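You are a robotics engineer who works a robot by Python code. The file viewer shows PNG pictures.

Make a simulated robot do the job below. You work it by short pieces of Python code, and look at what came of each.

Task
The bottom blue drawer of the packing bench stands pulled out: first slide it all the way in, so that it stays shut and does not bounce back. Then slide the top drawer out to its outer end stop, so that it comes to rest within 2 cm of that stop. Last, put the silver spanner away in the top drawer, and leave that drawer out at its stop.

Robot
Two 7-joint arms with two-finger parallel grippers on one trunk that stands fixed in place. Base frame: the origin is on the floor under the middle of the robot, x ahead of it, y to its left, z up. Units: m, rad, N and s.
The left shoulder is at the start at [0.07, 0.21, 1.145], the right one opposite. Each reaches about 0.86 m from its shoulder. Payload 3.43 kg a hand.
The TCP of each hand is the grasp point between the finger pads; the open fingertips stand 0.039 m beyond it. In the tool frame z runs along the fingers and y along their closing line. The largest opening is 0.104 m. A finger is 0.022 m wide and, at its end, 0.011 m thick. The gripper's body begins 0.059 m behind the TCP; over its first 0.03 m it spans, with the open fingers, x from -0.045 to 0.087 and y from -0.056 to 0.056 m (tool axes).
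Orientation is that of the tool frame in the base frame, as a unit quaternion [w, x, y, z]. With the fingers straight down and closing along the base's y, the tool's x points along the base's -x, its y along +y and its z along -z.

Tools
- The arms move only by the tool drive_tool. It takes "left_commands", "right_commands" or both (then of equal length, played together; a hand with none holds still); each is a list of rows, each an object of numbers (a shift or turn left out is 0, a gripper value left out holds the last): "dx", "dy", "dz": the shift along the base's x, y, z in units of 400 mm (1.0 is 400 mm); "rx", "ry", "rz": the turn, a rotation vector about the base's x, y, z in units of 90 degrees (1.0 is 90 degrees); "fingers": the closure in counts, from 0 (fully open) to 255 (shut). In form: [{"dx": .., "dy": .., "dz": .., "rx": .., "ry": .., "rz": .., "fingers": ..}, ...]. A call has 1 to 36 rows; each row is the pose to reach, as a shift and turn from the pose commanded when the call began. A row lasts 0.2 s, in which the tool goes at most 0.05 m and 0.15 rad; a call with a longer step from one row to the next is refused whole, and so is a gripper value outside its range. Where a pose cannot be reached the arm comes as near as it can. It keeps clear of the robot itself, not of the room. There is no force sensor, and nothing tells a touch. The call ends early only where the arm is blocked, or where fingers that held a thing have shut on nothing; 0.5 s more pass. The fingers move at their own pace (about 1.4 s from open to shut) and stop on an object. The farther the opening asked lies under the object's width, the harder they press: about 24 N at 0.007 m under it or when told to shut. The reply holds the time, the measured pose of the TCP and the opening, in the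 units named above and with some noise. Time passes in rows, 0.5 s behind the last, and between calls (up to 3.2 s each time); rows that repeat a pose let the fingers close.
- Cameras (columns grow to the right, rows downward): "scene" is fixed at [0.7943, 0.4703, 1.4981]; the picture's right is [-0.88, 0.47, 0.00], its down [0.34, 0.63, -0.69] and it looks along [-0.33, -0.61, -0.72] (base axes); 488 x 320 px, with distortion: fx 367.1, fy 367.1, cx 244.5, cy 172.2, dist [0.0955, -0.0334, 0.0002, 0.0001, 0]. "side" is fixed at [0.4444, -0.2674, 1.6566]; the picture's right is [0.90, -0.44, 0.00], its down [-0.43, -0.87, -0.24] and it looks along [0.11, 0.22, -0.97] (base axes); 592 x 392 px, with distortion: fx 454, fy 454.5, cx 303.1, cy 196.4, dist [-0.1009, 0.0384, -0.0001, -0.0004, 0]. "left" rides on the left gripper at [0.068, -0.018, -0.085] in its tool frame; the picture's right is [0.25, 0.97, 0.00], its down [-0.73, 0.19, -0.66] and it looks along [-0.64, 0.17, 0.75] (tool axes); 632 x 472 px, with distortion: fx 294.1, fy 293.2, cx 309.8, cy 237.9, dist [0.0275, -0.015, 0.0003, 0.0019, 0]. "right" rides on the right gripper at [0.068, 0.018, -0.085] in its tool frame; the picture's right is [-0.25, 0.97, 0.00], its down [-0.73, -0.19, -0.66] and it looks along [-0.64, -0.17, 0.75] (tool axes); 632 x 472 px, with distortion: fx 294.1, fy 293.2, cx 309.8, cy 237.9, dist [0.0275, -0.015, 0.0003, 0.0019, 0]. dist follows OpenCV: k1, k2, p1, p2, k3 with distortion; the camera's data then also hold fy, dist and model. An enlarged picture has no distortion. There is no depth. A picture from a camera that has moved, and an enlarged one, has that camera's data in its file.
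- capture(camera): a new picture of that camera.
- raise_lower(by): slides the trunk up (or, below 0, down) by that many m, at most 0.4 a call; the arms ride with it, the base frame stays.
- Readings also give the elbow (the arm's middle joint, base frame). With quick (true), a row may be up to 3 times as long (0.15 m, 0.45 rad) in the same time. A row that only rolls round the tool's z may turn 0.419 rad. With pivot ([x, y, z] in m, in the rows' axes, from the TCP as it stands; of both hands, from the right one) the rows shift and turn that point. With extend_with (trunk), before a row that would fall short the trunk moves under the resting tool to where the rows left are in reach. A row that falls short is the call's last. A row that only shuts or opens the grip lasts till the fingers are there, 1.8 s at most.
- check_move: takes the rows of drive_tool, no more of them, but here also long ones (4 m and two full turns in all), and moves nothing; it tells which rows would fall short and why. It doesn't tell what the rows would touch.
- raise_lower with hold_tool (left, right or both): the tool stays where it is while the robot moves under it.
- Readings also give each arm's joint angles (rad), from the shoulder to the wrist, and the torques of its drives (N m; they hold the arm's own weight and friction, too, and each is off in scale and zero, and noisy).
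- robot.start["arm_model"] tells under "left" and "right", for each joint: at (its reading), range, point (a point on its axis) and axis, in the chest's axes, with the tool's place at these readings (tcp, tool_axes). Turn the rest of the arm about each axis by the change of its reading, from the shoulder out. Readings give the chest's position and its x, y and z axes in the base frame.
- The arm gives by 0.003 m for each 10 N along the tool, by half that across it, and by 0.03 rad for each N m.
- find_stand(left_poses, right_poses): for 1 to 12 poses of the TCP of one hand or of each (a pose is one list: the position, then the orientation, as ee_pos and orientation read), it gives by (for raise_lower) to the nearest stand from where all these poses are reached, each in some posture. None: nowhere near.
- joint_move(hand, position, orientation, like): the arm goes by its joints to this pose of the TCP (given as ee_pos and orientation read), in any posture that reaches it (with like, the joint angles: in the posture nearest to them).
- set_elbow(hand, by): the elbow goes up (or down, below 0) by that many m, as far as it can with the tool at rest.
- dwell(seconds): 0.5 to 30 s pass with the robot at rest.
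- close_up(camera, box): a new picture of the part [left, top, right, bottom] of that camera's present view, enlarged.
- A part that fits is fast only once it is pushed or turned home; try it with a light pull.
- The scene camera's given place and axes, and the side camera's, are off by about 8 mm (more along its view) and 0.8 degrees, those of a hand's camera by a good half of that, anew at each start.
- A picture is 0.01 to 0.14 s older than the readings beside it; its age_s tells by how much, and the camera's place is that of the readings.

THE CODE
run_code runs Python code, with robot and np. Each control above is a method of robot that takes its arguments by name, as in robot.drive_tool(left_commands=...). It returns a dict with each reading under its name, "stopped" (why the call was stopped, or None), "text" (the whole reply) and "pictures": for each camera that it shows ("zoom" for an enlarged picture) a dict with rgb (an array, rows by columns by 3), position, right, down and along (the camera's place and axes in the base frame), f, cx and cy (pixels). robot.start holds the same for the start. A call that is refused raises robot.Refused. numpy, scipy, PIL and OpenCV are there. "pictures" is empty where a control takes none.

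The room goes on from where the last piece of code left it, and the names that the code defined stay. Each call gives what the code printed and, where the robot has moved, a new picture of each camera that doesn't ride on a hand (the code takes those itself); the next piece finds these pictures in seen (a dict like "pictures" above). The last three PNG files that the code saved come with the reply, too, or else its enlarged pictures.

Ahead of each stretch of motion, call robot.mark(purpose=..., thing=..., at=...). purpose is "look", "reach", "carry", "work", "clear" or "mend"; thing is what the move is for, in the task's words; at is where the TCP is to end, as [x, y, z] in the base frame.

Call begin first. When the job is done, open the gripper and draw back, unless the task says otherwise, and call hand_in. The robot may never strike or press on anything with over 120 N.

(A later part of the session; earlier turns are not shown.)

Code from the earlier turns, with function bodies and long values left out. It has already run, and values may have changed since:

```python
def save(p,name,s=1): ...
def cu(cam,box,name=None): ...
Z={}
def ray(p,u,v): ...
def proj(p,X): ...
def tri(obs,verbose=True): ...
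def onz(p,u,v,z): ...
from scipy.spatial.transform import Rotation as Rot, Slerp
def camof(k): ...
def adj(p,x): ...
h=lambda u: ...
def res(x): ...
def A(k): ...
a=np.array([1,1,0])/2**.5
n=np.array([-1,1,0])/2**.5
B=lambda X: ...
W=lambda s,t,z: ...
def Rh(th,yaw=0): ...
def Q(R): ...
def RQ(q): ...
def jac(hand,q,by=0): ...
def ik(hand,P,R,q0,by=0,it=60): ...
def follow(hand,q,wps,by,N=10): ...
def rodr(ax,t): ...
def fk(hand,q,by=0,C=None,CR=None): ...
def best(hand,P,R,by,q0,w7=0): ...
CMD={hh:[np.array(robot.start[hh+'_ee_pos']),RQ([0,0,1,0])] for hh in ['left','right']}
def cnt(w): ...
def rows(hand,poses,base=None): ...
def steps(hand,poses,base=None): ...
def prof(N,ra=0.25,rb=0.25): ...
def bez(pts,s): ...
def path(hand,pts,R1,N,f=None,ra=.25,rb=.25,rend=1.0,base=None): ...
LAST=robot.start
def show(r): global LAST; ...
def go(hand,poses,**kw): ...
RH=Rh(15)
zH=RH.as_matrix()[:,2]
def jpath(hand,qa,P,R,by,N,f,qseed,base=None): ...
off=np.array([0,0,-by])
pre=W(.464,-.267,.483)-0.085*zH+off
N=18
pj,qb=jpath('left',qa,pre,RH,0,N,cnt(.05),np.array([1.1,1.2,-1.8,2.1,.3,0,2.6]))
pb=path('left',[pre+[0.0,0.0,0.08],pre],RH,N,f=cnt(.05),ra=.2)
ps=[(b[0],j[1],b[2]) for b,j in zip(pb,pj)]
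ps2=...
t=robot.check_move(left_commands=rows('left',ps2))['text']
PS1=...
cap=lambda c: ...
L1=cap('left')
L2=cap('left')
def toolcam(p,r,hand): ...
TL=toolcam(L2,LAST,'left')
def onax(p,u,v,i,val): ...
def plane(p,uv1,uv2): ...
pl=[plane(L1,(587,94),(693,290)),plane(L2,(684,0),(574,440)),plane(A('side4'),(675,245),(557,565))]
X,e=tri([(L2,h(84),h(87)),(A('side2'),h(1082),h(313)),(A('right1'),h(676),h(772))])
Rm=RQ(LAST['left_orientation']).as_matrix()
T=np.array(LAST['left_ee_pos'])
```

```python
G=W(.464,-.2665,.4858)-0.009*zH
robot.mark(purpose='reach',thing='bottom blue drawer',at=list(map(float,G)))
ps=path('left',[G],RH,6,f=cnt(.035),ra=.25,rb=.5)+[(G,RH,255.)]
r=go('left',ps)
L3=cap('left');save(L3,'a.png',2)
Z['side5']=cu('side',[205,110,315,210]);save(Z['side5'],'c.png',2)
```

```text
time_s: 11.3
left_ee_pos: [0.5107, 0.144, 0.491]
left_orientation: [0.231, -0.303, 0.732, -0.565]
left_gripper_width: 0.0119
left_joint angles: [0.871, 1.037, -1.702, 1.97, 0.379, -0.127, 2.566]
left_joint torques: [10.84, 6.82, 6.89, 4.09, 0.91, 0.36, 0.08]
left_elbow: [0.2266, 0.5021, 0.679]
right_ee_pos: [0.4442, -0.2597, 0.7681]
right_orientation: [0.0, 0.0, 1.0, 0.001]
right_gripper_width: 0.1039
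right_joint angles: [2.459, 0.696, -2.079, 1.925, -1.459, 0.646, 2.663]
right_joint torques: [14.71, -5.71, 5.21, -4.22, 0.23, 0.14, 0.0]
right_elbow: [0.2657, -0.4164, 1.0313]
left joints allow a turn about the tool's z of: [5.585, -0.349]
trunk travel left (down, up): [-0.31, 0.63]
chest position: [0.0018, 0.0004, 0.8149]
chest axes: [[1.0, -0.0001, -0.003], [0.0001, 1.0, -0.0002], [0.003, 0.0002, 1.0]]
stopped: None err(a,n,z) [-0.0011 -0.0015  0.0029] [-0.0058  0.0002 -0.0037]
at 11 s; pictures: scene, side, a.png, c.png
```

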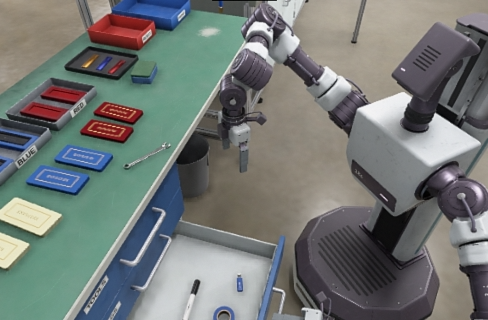

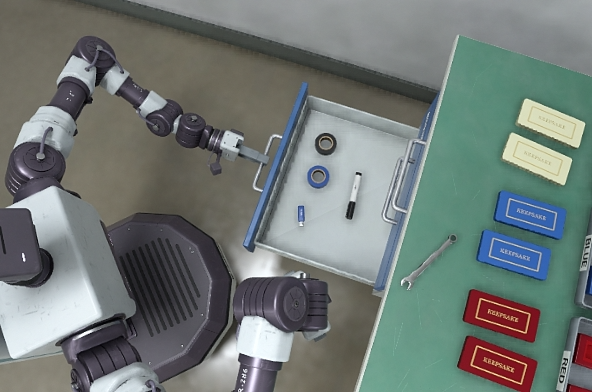

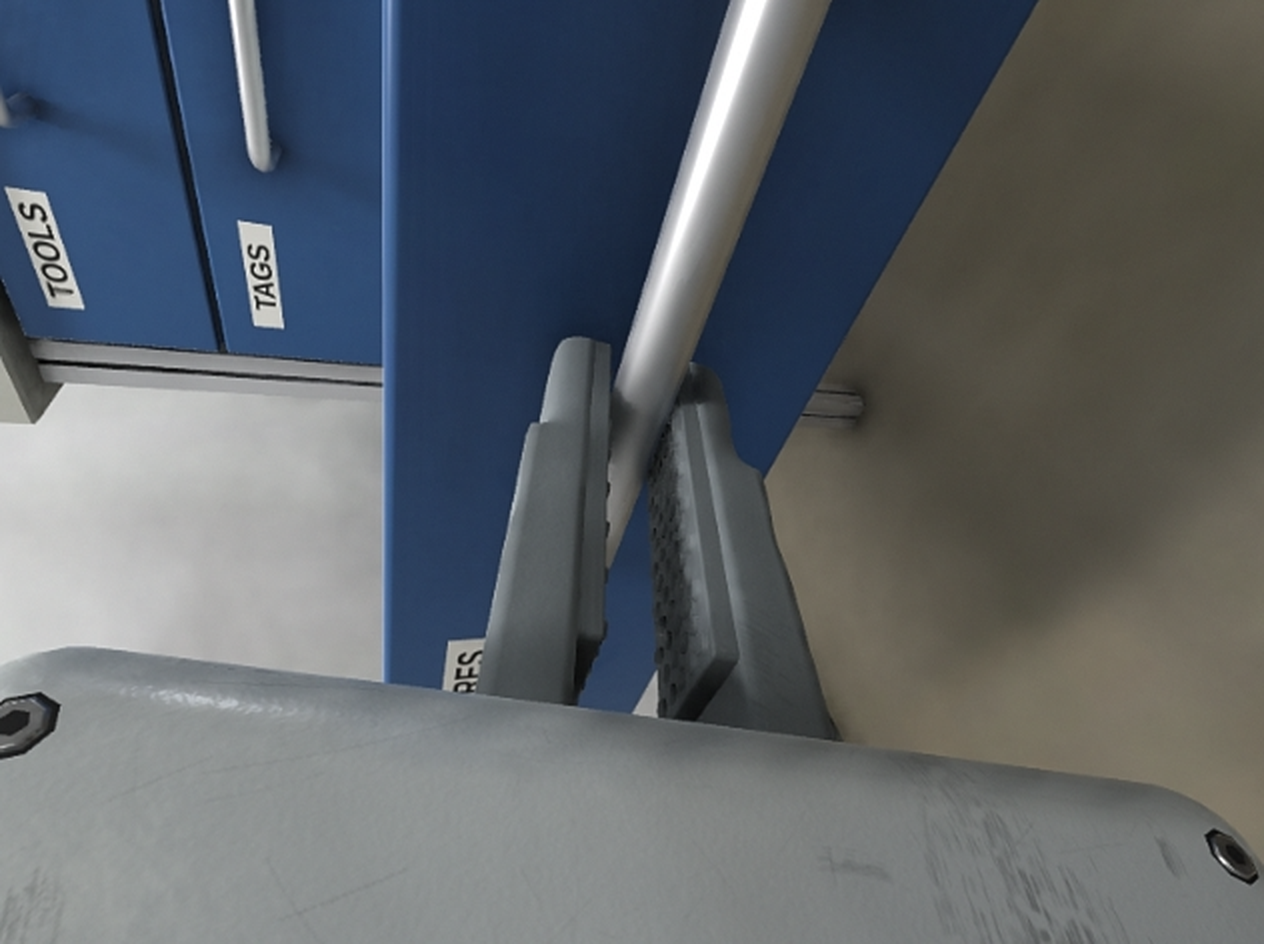

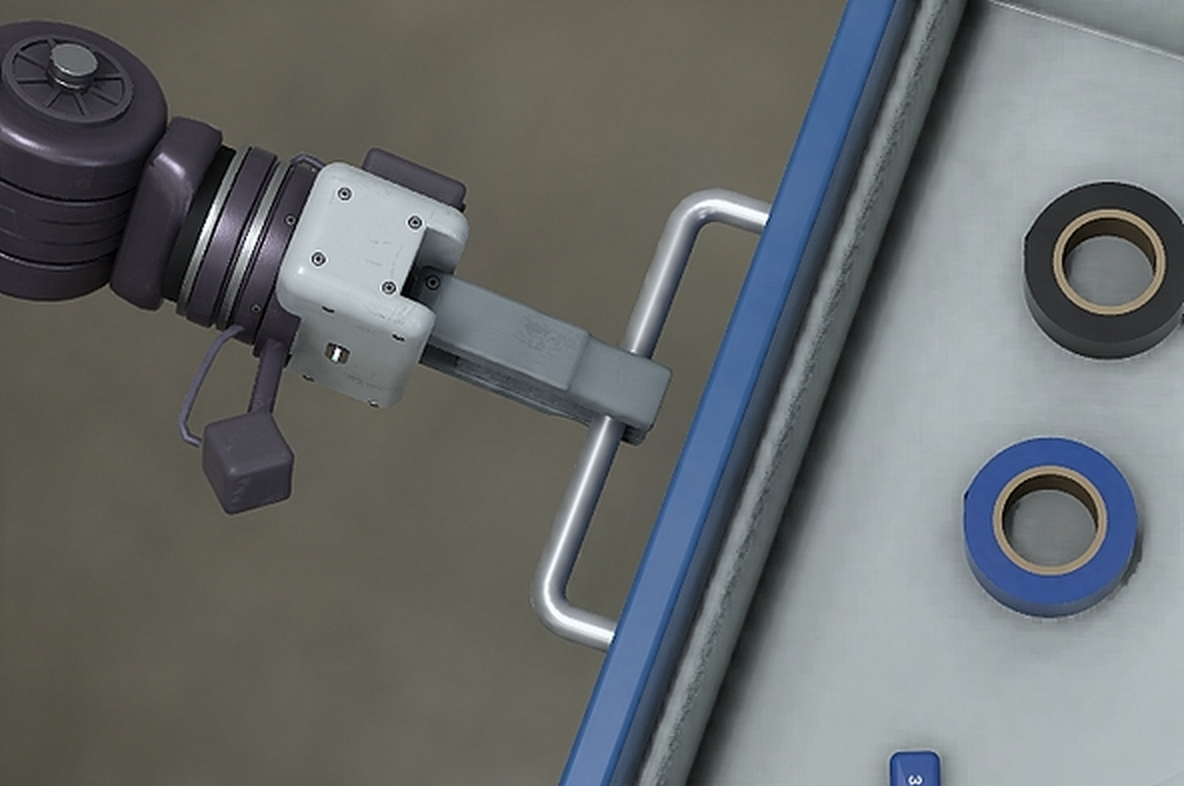

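```python
Gm=np.array(LAST['left_ee_pos'])
G0=G+[0,0,0.003]
E=G0-0.344*n
robot.mark(purpose='work',thing='bottom blue drawer',at=list(map(float,E)))
ps=path('left',[E],RH,22,ra=.2,rb=.5,base=(G0,RH))
print(steps('left',ps)[:,0])
t=robot.check_move(left_commands=rows('left',ps))['text'];print(t)
if 'every row is in reach' in t:
    r=go('left',ps)
    L4=cap('left');save(L4,'a.png',2)
    Z['scene3']=cu('scene',[90,190,250,310]);save(Z['scene3'],'b.png',2)
    R4=cap('right');save(R4,'c.png',2)
    print(B(np.array(r['left_ee_pos'])-Gm))
```

```text
[0.0041 0.0082 0.0137 0.0191 0.0236 0.0241 0.0241 0.0241 0.0241 0.0241
 0.0241 0.023  0.0208 0.0186 0.0164 0.0142 0.012  0.0098 0.0077 0.0055
 0.0033 0.0011]
every row is in reach
time_s: 16.0
left_ee_pos: [0.7509, -0.0963, 0.4911]
left_orientation: [0.228, -0.303, 0.734, -0.564]
left_gripper_width: 0.0119
left_joint angles: [1.031, 0.068, -1.333, 0.761, -0.051, 0.08, 2.604]
left_joint torques: [27.7, -5.04, 8.98, 5.44, 3.03, 0.91, 0.03]
left_elbow: [0.3794, 0.2066, 0.6388]
right_ee_pos: [0.4432, -0.2589, 0.7686]
right_orientation: [0.0, 0.0, 1.0, 0.001]
right_gripper_width: 0.1039
right_joint angles: [2.461, 0.7, -2.075, 1.934, -1.459, 0.646, 2.669]
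right_joint torques: [14.21, -5.91, 5.13, -4.96, 0.23, 0.09, 0.0]
right_elbow: [0.2627, -0.4195, 1.0346]
left joints allow a turn about the tool's z of: [6.283, -1.92]
trunk travel left (down, up): [-0.31, 0.63]
chest position: [0.0028, -0.0002, 0.8153]
chest axes: [[1.0, 0.0001, -0.004], [-0.0001, 1.0, 0.0007], [0.004, -0.0007, 1.0]]
stopped: None err(a,n,z) [-0.0011  0.0027 -0.    ] [-0.0039  0.0061 -0.0078]
[-0.0001 -0.3398  0.0001]
at 16 s; pictures: scene, side, a.png, b.png, c.png
```

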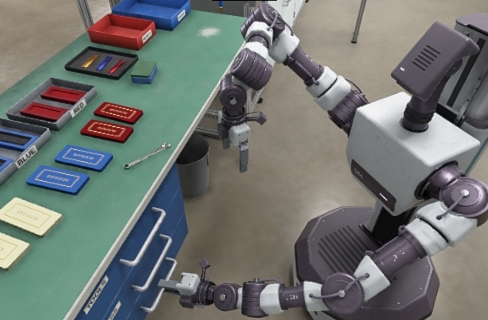

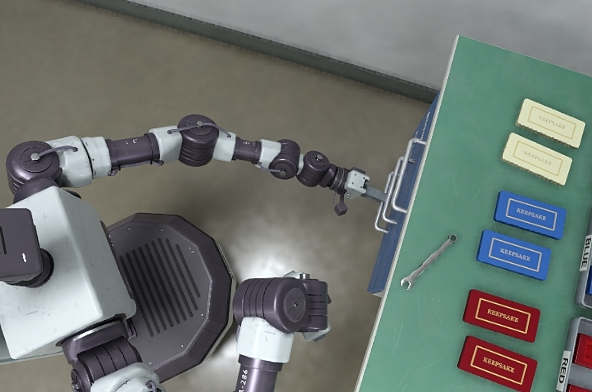

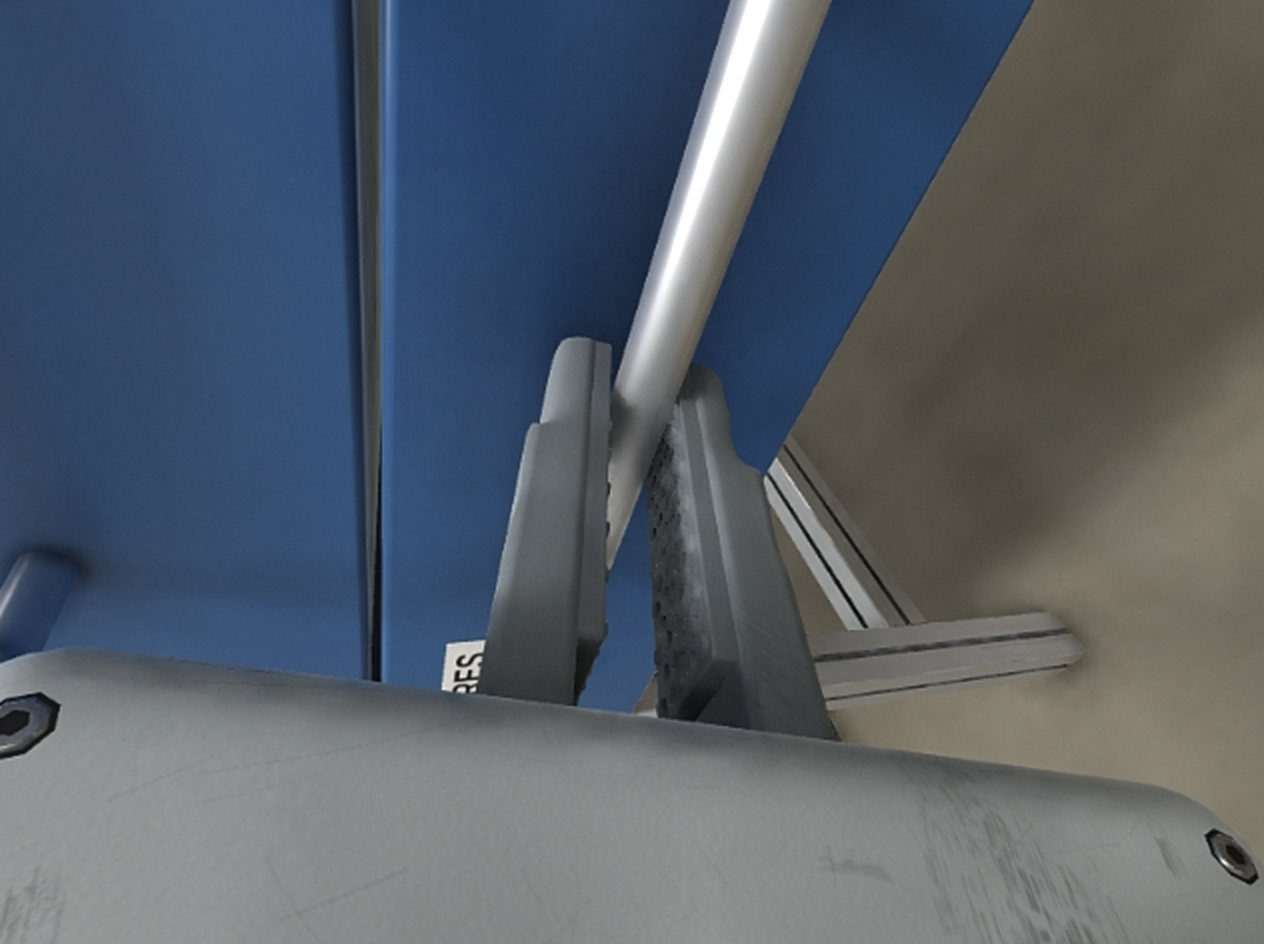

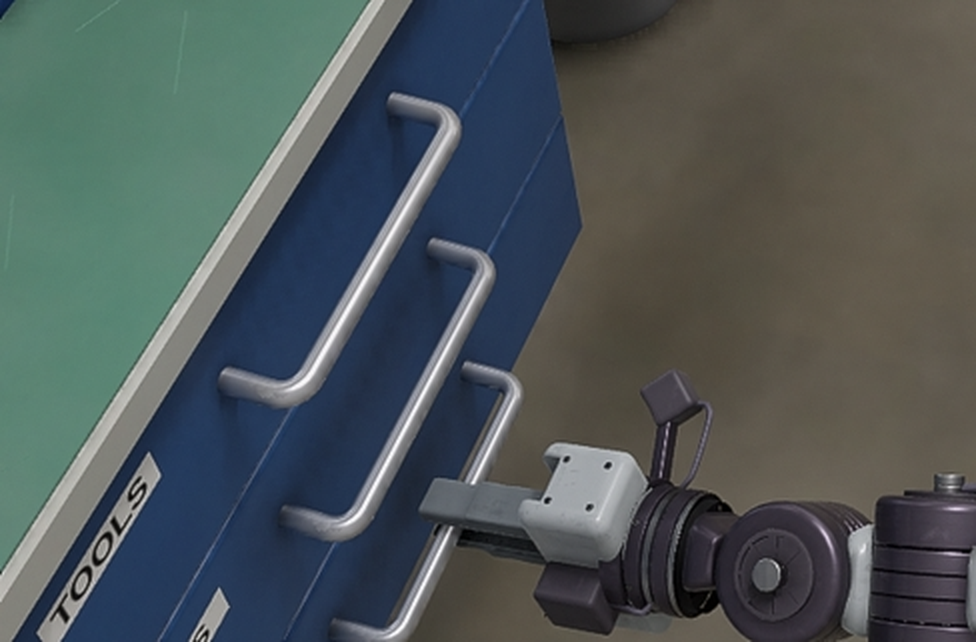

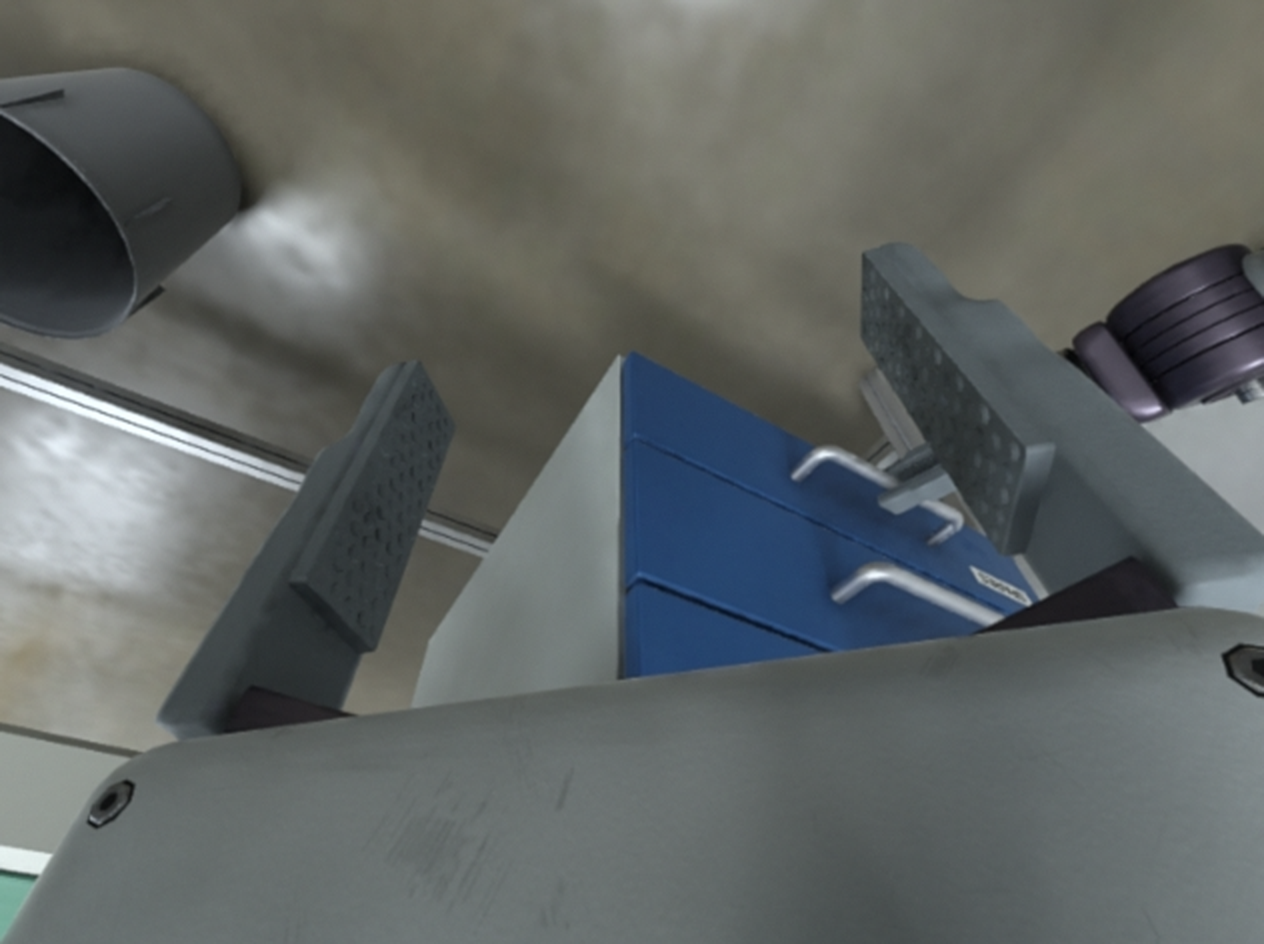

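```python
p=cu('right',[265,165,385,330]);save(p,'a.png',2)
p=cu('scene',[160,170,205,240]);save(p,'b.png',2)
```

```text
at 16 s; pictures: a.png, b.png
```

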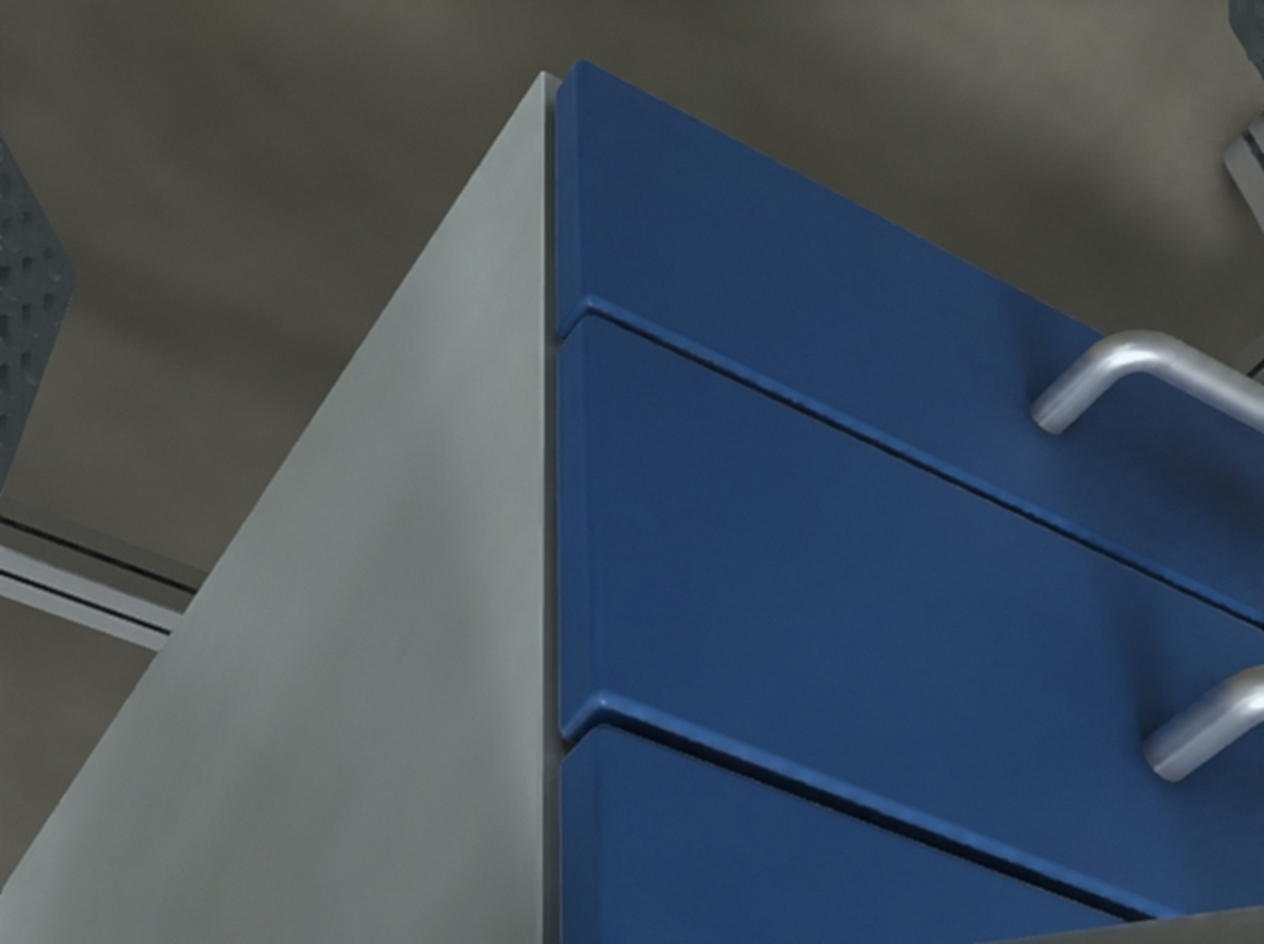

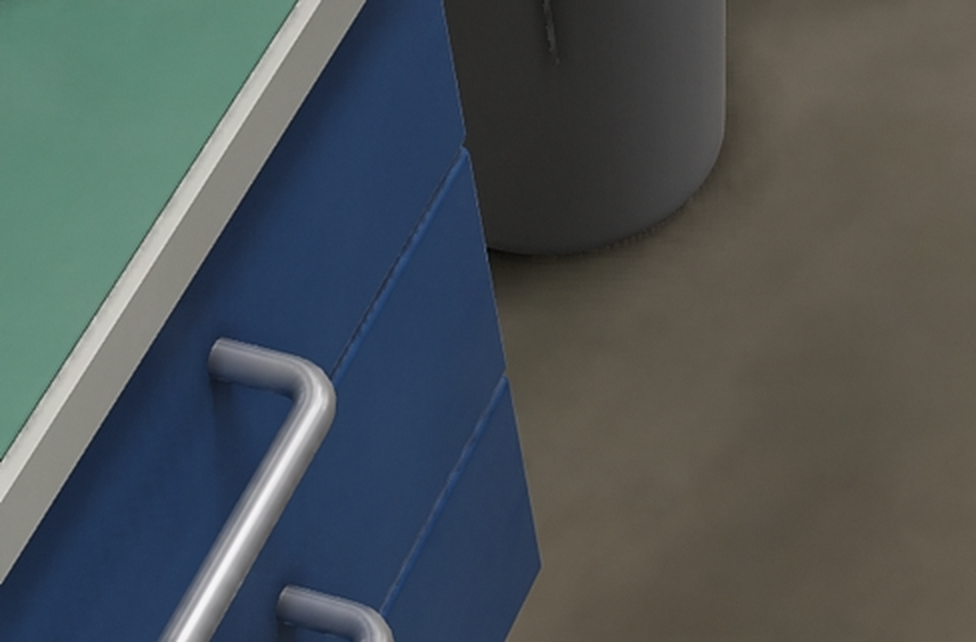

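```python
RD=RQ([0,0,1,0])
def Rv(yaw,lean=0): return Rot.from_euler('z',yaw,degrees=True)*Rot.from_euler('y',-lean,degrees=True)*RD
qr=np.array(LAST['right_joint angles'])
for by in [-0.13,-0.085,-0.04]:
    for lean in [0,5,10]:
        q,e,m,pts=best('right',np.array([.688,-.289,.845]),Rv(15.5,lean),by,np.array([1.8,.3,-1.8,.8,-.5,1.2,2.5]),w7=1)
        print(by,lean,q.round(2),round(e,4),round(m,2),pts[3])
    for P in [W(.35,-.47,.70),W(.42,-.45,.70)]:
        q,e,m,pts=best('right',P,Rv(15.5,0),by,np.array([1.8,.3,-1.8,.8,-.5,1.2,2.5]),w7=1)
        print('  drop',P,q.round(2),round(e,4),round(m,2),pts[3])
off=np.array([0,0,-.245])
S=np.array([.688,-.289,.845])+off
ps=path('right',[S+[0,0,.12],S],Rv(15.5),12)
print(robot.check_move(right_commands=rows('right',ps))['text'])
print(robot.find_stand(right_poses=[[.688,-.289,.845]+Q(Rv(15.5)),[.688,-.289,.92]+Q(Rv(15.5)),list(map(float,W(.35,-.47,.70)))+Q(Rv(15.5))])['text'])
```

```text
-0.13 0 [ 1.87  0.1  -2.89  0.54 -0.88  1.22  2.  ] 0.0001 -0.32 [ 0.4176 -0.2367  1.0915]
-0.13 5 [ 1.89  0.18 -2.58  0.58 -1.12  0.94  1.81] 0.0001 -0.01 [ 0.4133 -0.2567  1.1007]
-0.13 10 [ 1.91  0.32 -2.28  0.76 -1.18  0.62  1.81] 0.0 0.28 [ 0.4013 -0.2999  1.1126]
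  drop [ 0.5798 -0.0849  0.7   ] [ 1.75  0.13 -2.16  1.27 -1.07  0.33  2.47] 0.0 0.4 [ 0.423  -0.2312  1.0629]
  drop [ 0.6152 -0.0212  0.7   ] [ 1.68 -0.13 -2.21  0.84 -1.12  0.51  2.35] 0.0 0.27 [ 0.4194 -0.1406  1.0356]
-0.085 0 [ 1.79  0.11 -2.81  0.51 -0.92  1.13  1.97] 0.0001 -0.24 [ 0.4224 -0.2391  1.1082]
-0.085 5 [ 1.8   0.2  -2.45  0.56 -1.15  0.81  1.77] 0.0001 0.11 [ 0.4184 -0.2621  1.1167]
-0.085 10 [ 1.83  0.35 -2.22  0.79 -1.14  0.52  1.83] 0.0 0.32 [ 0.405  -0.31    1.1314]
  drop [ 0.5798 -0.0849  0.7   ] [ 1.64  0.12 -2.15  1.2  -1.06  0.26  2.43] 0.0 0.41 [ 0.4262 -0.2272  1.0703]
  drop [ 0.6152 -0.0212  0.7   ] [ 1.57 -0.16 -2.21  0.72 -1.12  0.46  2.28] 0.0 0.25 [ 0.4173 -0.1305  1.0417]
-0.04 0 [ 1.7   0.12 -2.76  0.48 -0.89  1.06  1.98] 0.0001 -0.2 [ 0.425  -0.2405  1.1238]
-0.04 5 [ 1.71  0.21 -2.38  0.52 -1.13  0.72  1.76] 0.0 0.18 [ 0.4218 -0.2635  1.1314]
-0.04 10 [ 1.74  0.37 -2.17  0.78 -1.1   0.45  1.83] 0.0 0.37 [ 0.4088 -0.3134  1.1473]
  drop [ 0.5798 -0.0849  0.7   ] [ 1.53  0.1  -2.13  1.09 -1.05  0.21  2.36] 0.0 0.42 [ 0.4254 -0.2198  1.0766]
  drop [ 0.6152 -0.0212  0.7   ] [ 1.45 -0.22 -2.26  0.53 -1.08  0.48  2.22] 0.0001 0.18 [ 0.407  -0.1101  1.0446]
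right hand would fall short: row 9, 10, 11, 12 (row 9: joint 3 at its end (1 is at the shoulder); short by 0.025 m and 0.017 rad; another posture of the arm reaches the last pose; with extend_with the robot looks for a place from which the rows are in reach)
by: None
at 16 s; pictures: scene, side
```

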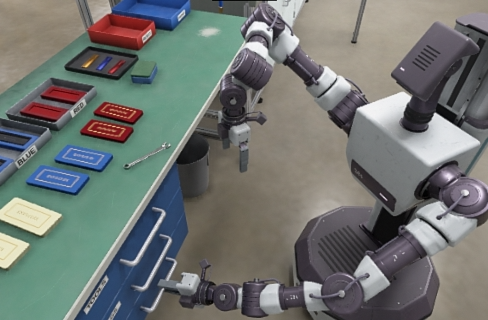

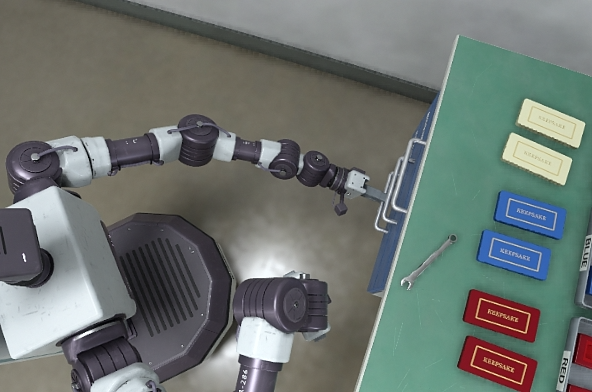

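```python
for upby in [.245,.27]:
  off=np.array([0,0,-upby])
  for lean in [4,6,8]:
    S=np.array([.688,-.289,.845])+off
    ps=path('right',[S+[-.03,0,.12],S+[-.005,0,.05]],Rv(15.5,lean),12,rend=.8)+[(S,Rv(15.5,lean),None),(S+[-.01,0,.04],Rv(15.5,lean),None),(W(.35,-.5,.88)+off,Rv(20,lean),None),(W(.38,-.47,.70)+off,Rv(20,lean),None)]
    print(upby,lean,robot.check_move(right_commands=rows('right',ps))['text'])
  ps=[(W(.464,t,.734)-0.009*zH+off,RH,None) for t in [-.56,-.61]+list(np.linspace(-.58,-.15,12))]
  print(robot.check_move(left_commands=rows('left',ps))['text'])
```

```text
0.245 4 every row is in reach
0.245 6 every row is in reach
0.245 8 every row is in reach
every row is in reach
0.27 4 every row is in reach
0.27 6 every row is in reach
0.27 8 every row is in reach
every row is in reach
at 16 s; pictures: scene, side
```

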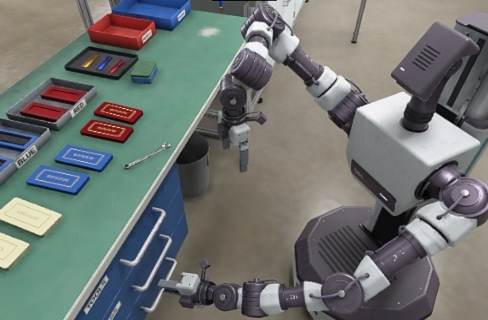

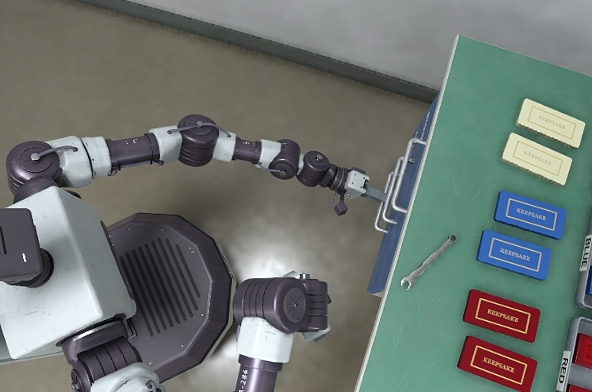

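```python
E=CMD['left'][0];K=E-0.06*zH
robot.mark(purpose='clear',thing='bottom blue drawer',at=list(map(float,K)))
r=go('left',[(E,RH,cnt(.035))]+path('left',[K],RH,4,ra=.4,rb=.4))
if r['stopped'] is None and np.linalg.norm(np.array(r['left_ee_pos'])-K)<.005:
    robot.mark(purpose='reach',thing='top drawer',at=list(map(float,K+[0,0,.245])))
    r=robot.raise_lower(by=0.245);show(r)
    for hh in CMD: CMD[hh][0]=CMD[hh][0]+[0,0,.245]
L5=cap('left');save(L5,'a.png',2)
R5=cap('right');save(R5,'b.png',2)
Z['scene4']=cu('scene',[90,190,250,310]);save(Z['scene4'],'c.png',2)
```

```text
time_s: 17.9
left_ee_pos: [0.7104, -0.0588, 0.5073]
left_orientation: [0.234, -0.305, 0.731, -0.564]
left_gripper_width: 0.0349
left_joint angles: [0.986, 0.295, -1.342, 1.18, -0.031, -0.113, 2.628]
left_joint torques: [21.43, -0.28, 9.2, 4.68, 1.88, 0.55, 0.02]
left_elbow: [0.3626, 0.2841, 0.6291]
right_ee_pos: [0.4437, -0.2604, 0.7676]
right_orientation: [0.0, 0.0, 1.0, 0.001]
right_gripper_width: 0.1039
right_joint angles: [2.463, 0.698, -2.077, 1.929, -1.463, 0.648, 2.665]
right_joint torques: [14.72, -6.04, 5.57, -3.99, 0.2, 0.08, 0.04]
right_elbow: [0.2626, -0.4194, 1.0306]
left joints allow a turn about the tool's z of: [6.283, -1.571]
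trunk travel left (down, up): [-0.31, 0.63]
chest position: [0.0037, -0.0004, 0.815]
chest axes: [[1.0, -0.0001, -0.0042], [0.0001, 1.0, 0.0009], [0.0042, -0.0009, 1.0]]
stopped: None err(a,n,z) [-0.0032 -0.0001  0.0006] [-0.0045 -0.0018  0.0037]
time_s: 21.2
left_ee_pos: [0.7111, -0.0581, 0.752]
left_orientation: [0.233, -0.305, 0.732, -0.563]
left_gripper_width: 0.0349
left_joint angles: [0.986, 0.295, -1.347, 1.18, -0.026, -0.11, 2.63]
left_joint torques: [21.06, -0.99, 9.42, 4.18, 1.71, 0.49, 0.05]
left_elbow: [0.363, 0.2848, 0.8723]
right_ee_pos: [0.4444, -0.2603, 1.014]
right_orientation: [0.0, 0.0, 1.0, 0.001]
right_gripper_width: 0.1039
right_joint angles: [2.457, 0.702, -2.072, 1.934, -1.463, 0.644, 2.667]
right_joint torques: [14.33, -5.04, 5.01, -4.96, 0.02, 0.09, -0.08]
right_elbow: [0.2614, -0.4179, 1.2743]
trunk travel left (down, up): [-0.555, 0.385]
chest position: [0.005, -0.0013, 1.0616]
chest axes: [[1.0, 0.0, -0.0041], [0.0, 1.0, 0.0009], [0.0041, -0.0009, 1.0]]
at 21 s; pictures: scene, side, a.png, b.png, c.png
```

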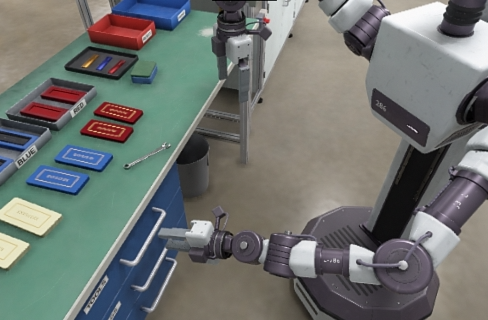

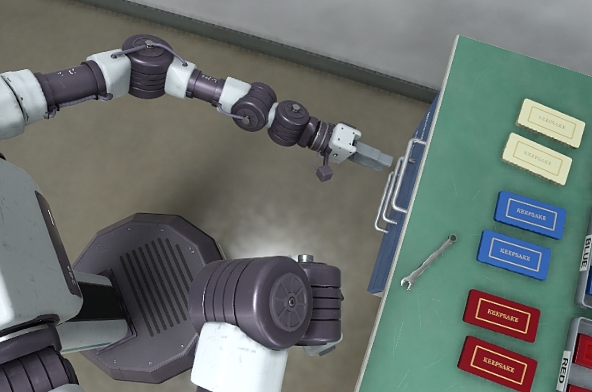

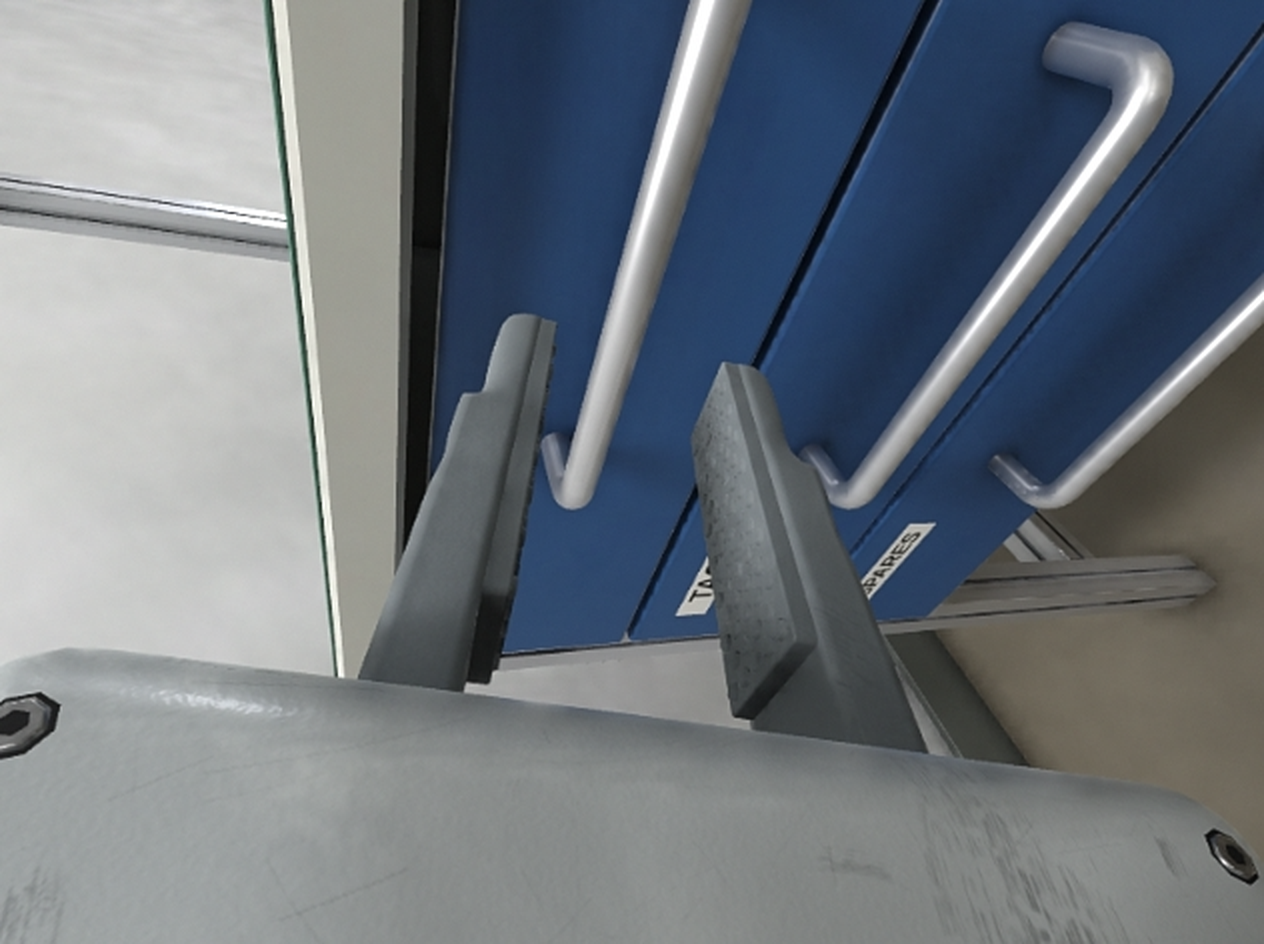

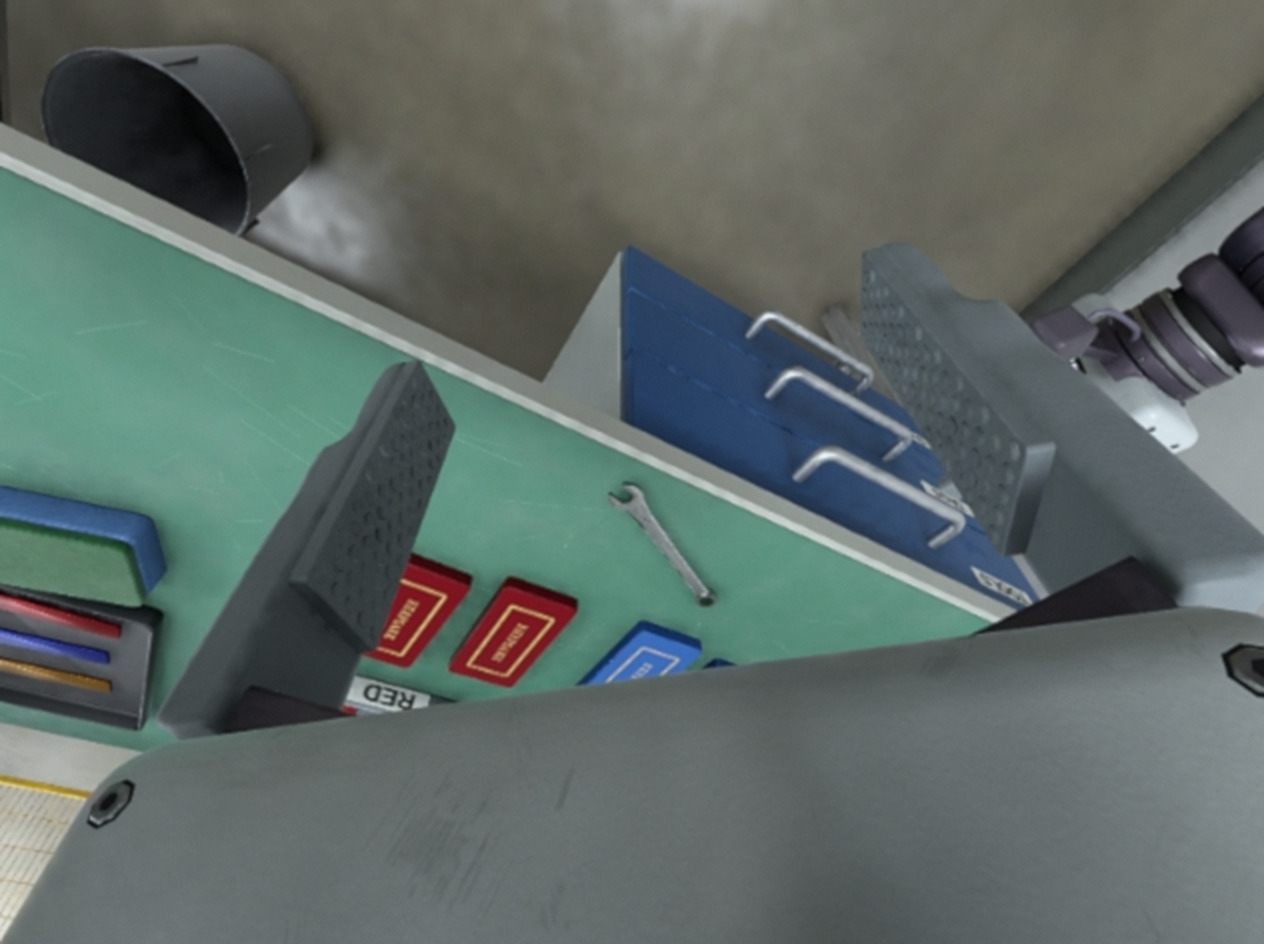

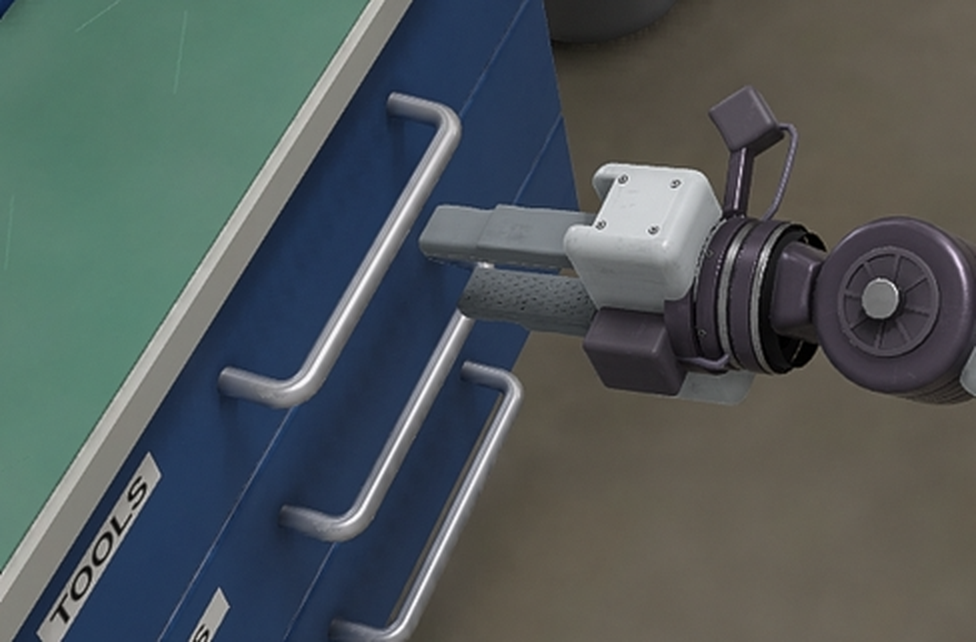

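```python
m,c=plane(L5,(720,0),(580,480))
X=B(np.linalg.solve([m,n,a],[c,-.6065,.464]));print(X)
m,c=plane(L4,(780,0),(655,360));print(B(np.linalg.solve([m,n,a],[c,-.6065,.464])))
zb=X[2]+0.002
assert abs(zb-.733)<.006
G=W(.463,-.6065,zb)-0.008*zH
robot.mark(purpose='reach',thing='top drawer',at=list(map(float,G)))
r=go('left',path('left',[G],RH,5,ra=.25,rb=.5)+[(G,RH,255.)])
L6=cap('left');save(L6,'a.png',2)
```

```text
[ 0.464  -0.6065  0.7337]
[ 0.464  -0.6065  0.4886]
time_s: 23.8
left_ee_pos: [0.7491, -0.0961, 0.7369]
left_orientation: [0.232, -0.305, 0.734, -0.56]
left_gripper_width: 0.0121
left_joint angles: [1.026, 0.089, -1.333, 0.813, -0.045, 0.04, 2.604]
left_joint torques: [27.98, -1.55, 10.36, 5.81, 3.39, 1.32, 0.09]
left_elbow: [0.3756, 0.209, 0.8837]
right_ee_pos: [0.446, -0.259, 1.0125]
right_orientation: [0.0, 0.0, 1.0, 0.001]
right_gripper_width: 0.1039
right_joint angles: [2.461, 0.702, -2.068, 1.936, -1.464, 0.646, 2.67]
right_joint torques: [14.97, -5.35, 5.76, -3.89, 0.09, 0.15, 0.1]
right_elbow: [0.2624, -0.4179, 1.2737]
left joints allow a turn about the tool's z of: [6.283, -1.745]
trunk travel left (down, up): [-0.555, 0.385]
chest position: [0.0071, -0.0014, 1.0609]
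chest axes: [[1.0, -0.0002, -0.0061], [0.0002, 1.0, 0.0017], [0.0061, -0.0017, 1.0]]
stopped: None err(a,n,z) [-0.0013  0.0011 -0.0009] [0.0035 0.0049 0.0015]
at 24 s; pictures: scene, side, a.png
```

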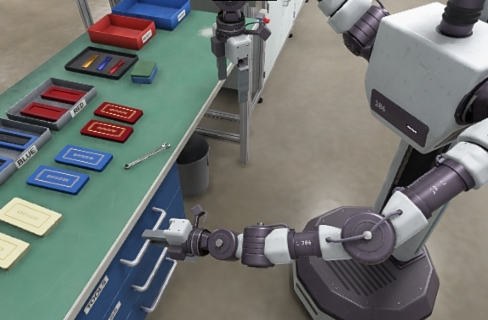

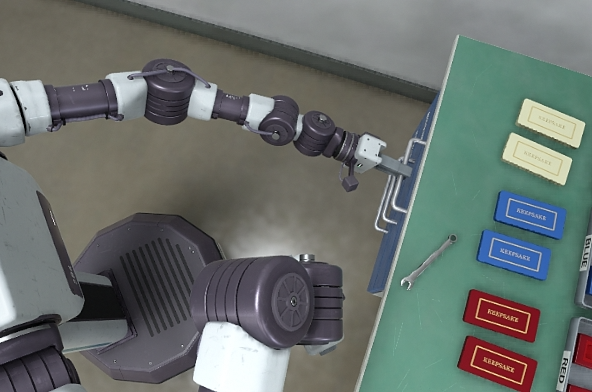

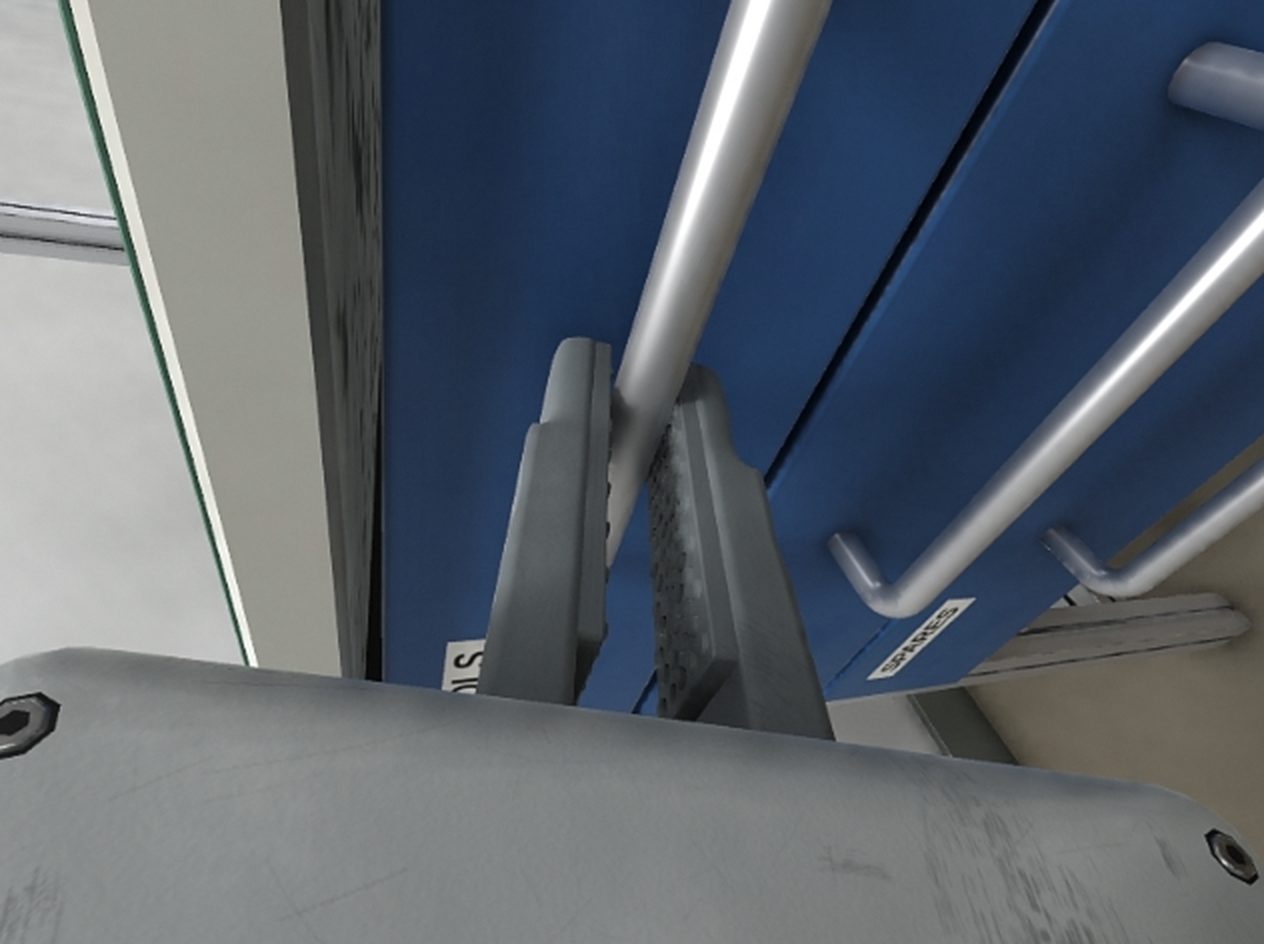

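```python
Gm=np.array(LAST['left_ee_pos'])
E=Gm+0.347*n
robot.mark(purpose='work',thing='top drawer',at=list(map(float,E)))
ps=path('left',[E],RH,24,ra=.3,rb=.45)
t=robot.check_move(left_commands=rows('left',ps))['text'];print(t)
if 'every row is in reach' in t:
    r=go('left',ps)
    L7=cap('left');save(L7,'a.png',2)
    R7=cap('right');save(R7,'c.png',2)
    print(B(np.array(r['left_ee_pos'])-Gm))
```

```text
every row is in reach
time_s: 28.9
left_ee_pos: [0.5067, 0.1452, 0.7374]
left_orientation: [0.233, -0.304, 0.732, -0.563]
left_gripper_width: 0.0121
left_joint angles: [0.62, 1.045, -1.351, 2.005, 0.216, -0.133, 2.499]
left_joint torques: [16.19, 10.18, 12.94, 11.2, 4.04, 2.88, 0.08]
left_elbow: [0.1936, 0.5018, 0.8981]
right_ee_pos: [0.4454, -0.2586, 1.0131]
right_orientation: [0.0, 0.0, 1.0, 0.001]
right_gripper_width: 0.1039
right_joint angles: [2.461, 0.702, -2.068, 1.936, -1.466, 0.646, 2.67]
right_joint torques: [14.77, -5.27, 5.19, -4.89, 0.21, 0.09, -0.04]
right_elbow: [0.2634, -0.4173, 1.2746]
left joints allow a turn about the tool's z of: [5.585, -0.524]
trunk travel left (down, up): [-0.555, 0.385]
chest position: [0.007, -0.0013, 1.0597]
chest axes: [[1.0, -0.0004, -0.0063], [0.0004, 1.0, 0.0], [0.0063, 0.0, 1.0]]
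stopped: None err(a,n,z) [-0.0008 -0.005   0.0005] [-0.0021 -0.0004  0.0009]
[-0.0008  0.342   0.0005]
at 29 s; pictures: scene, side, a.png, c.png
```

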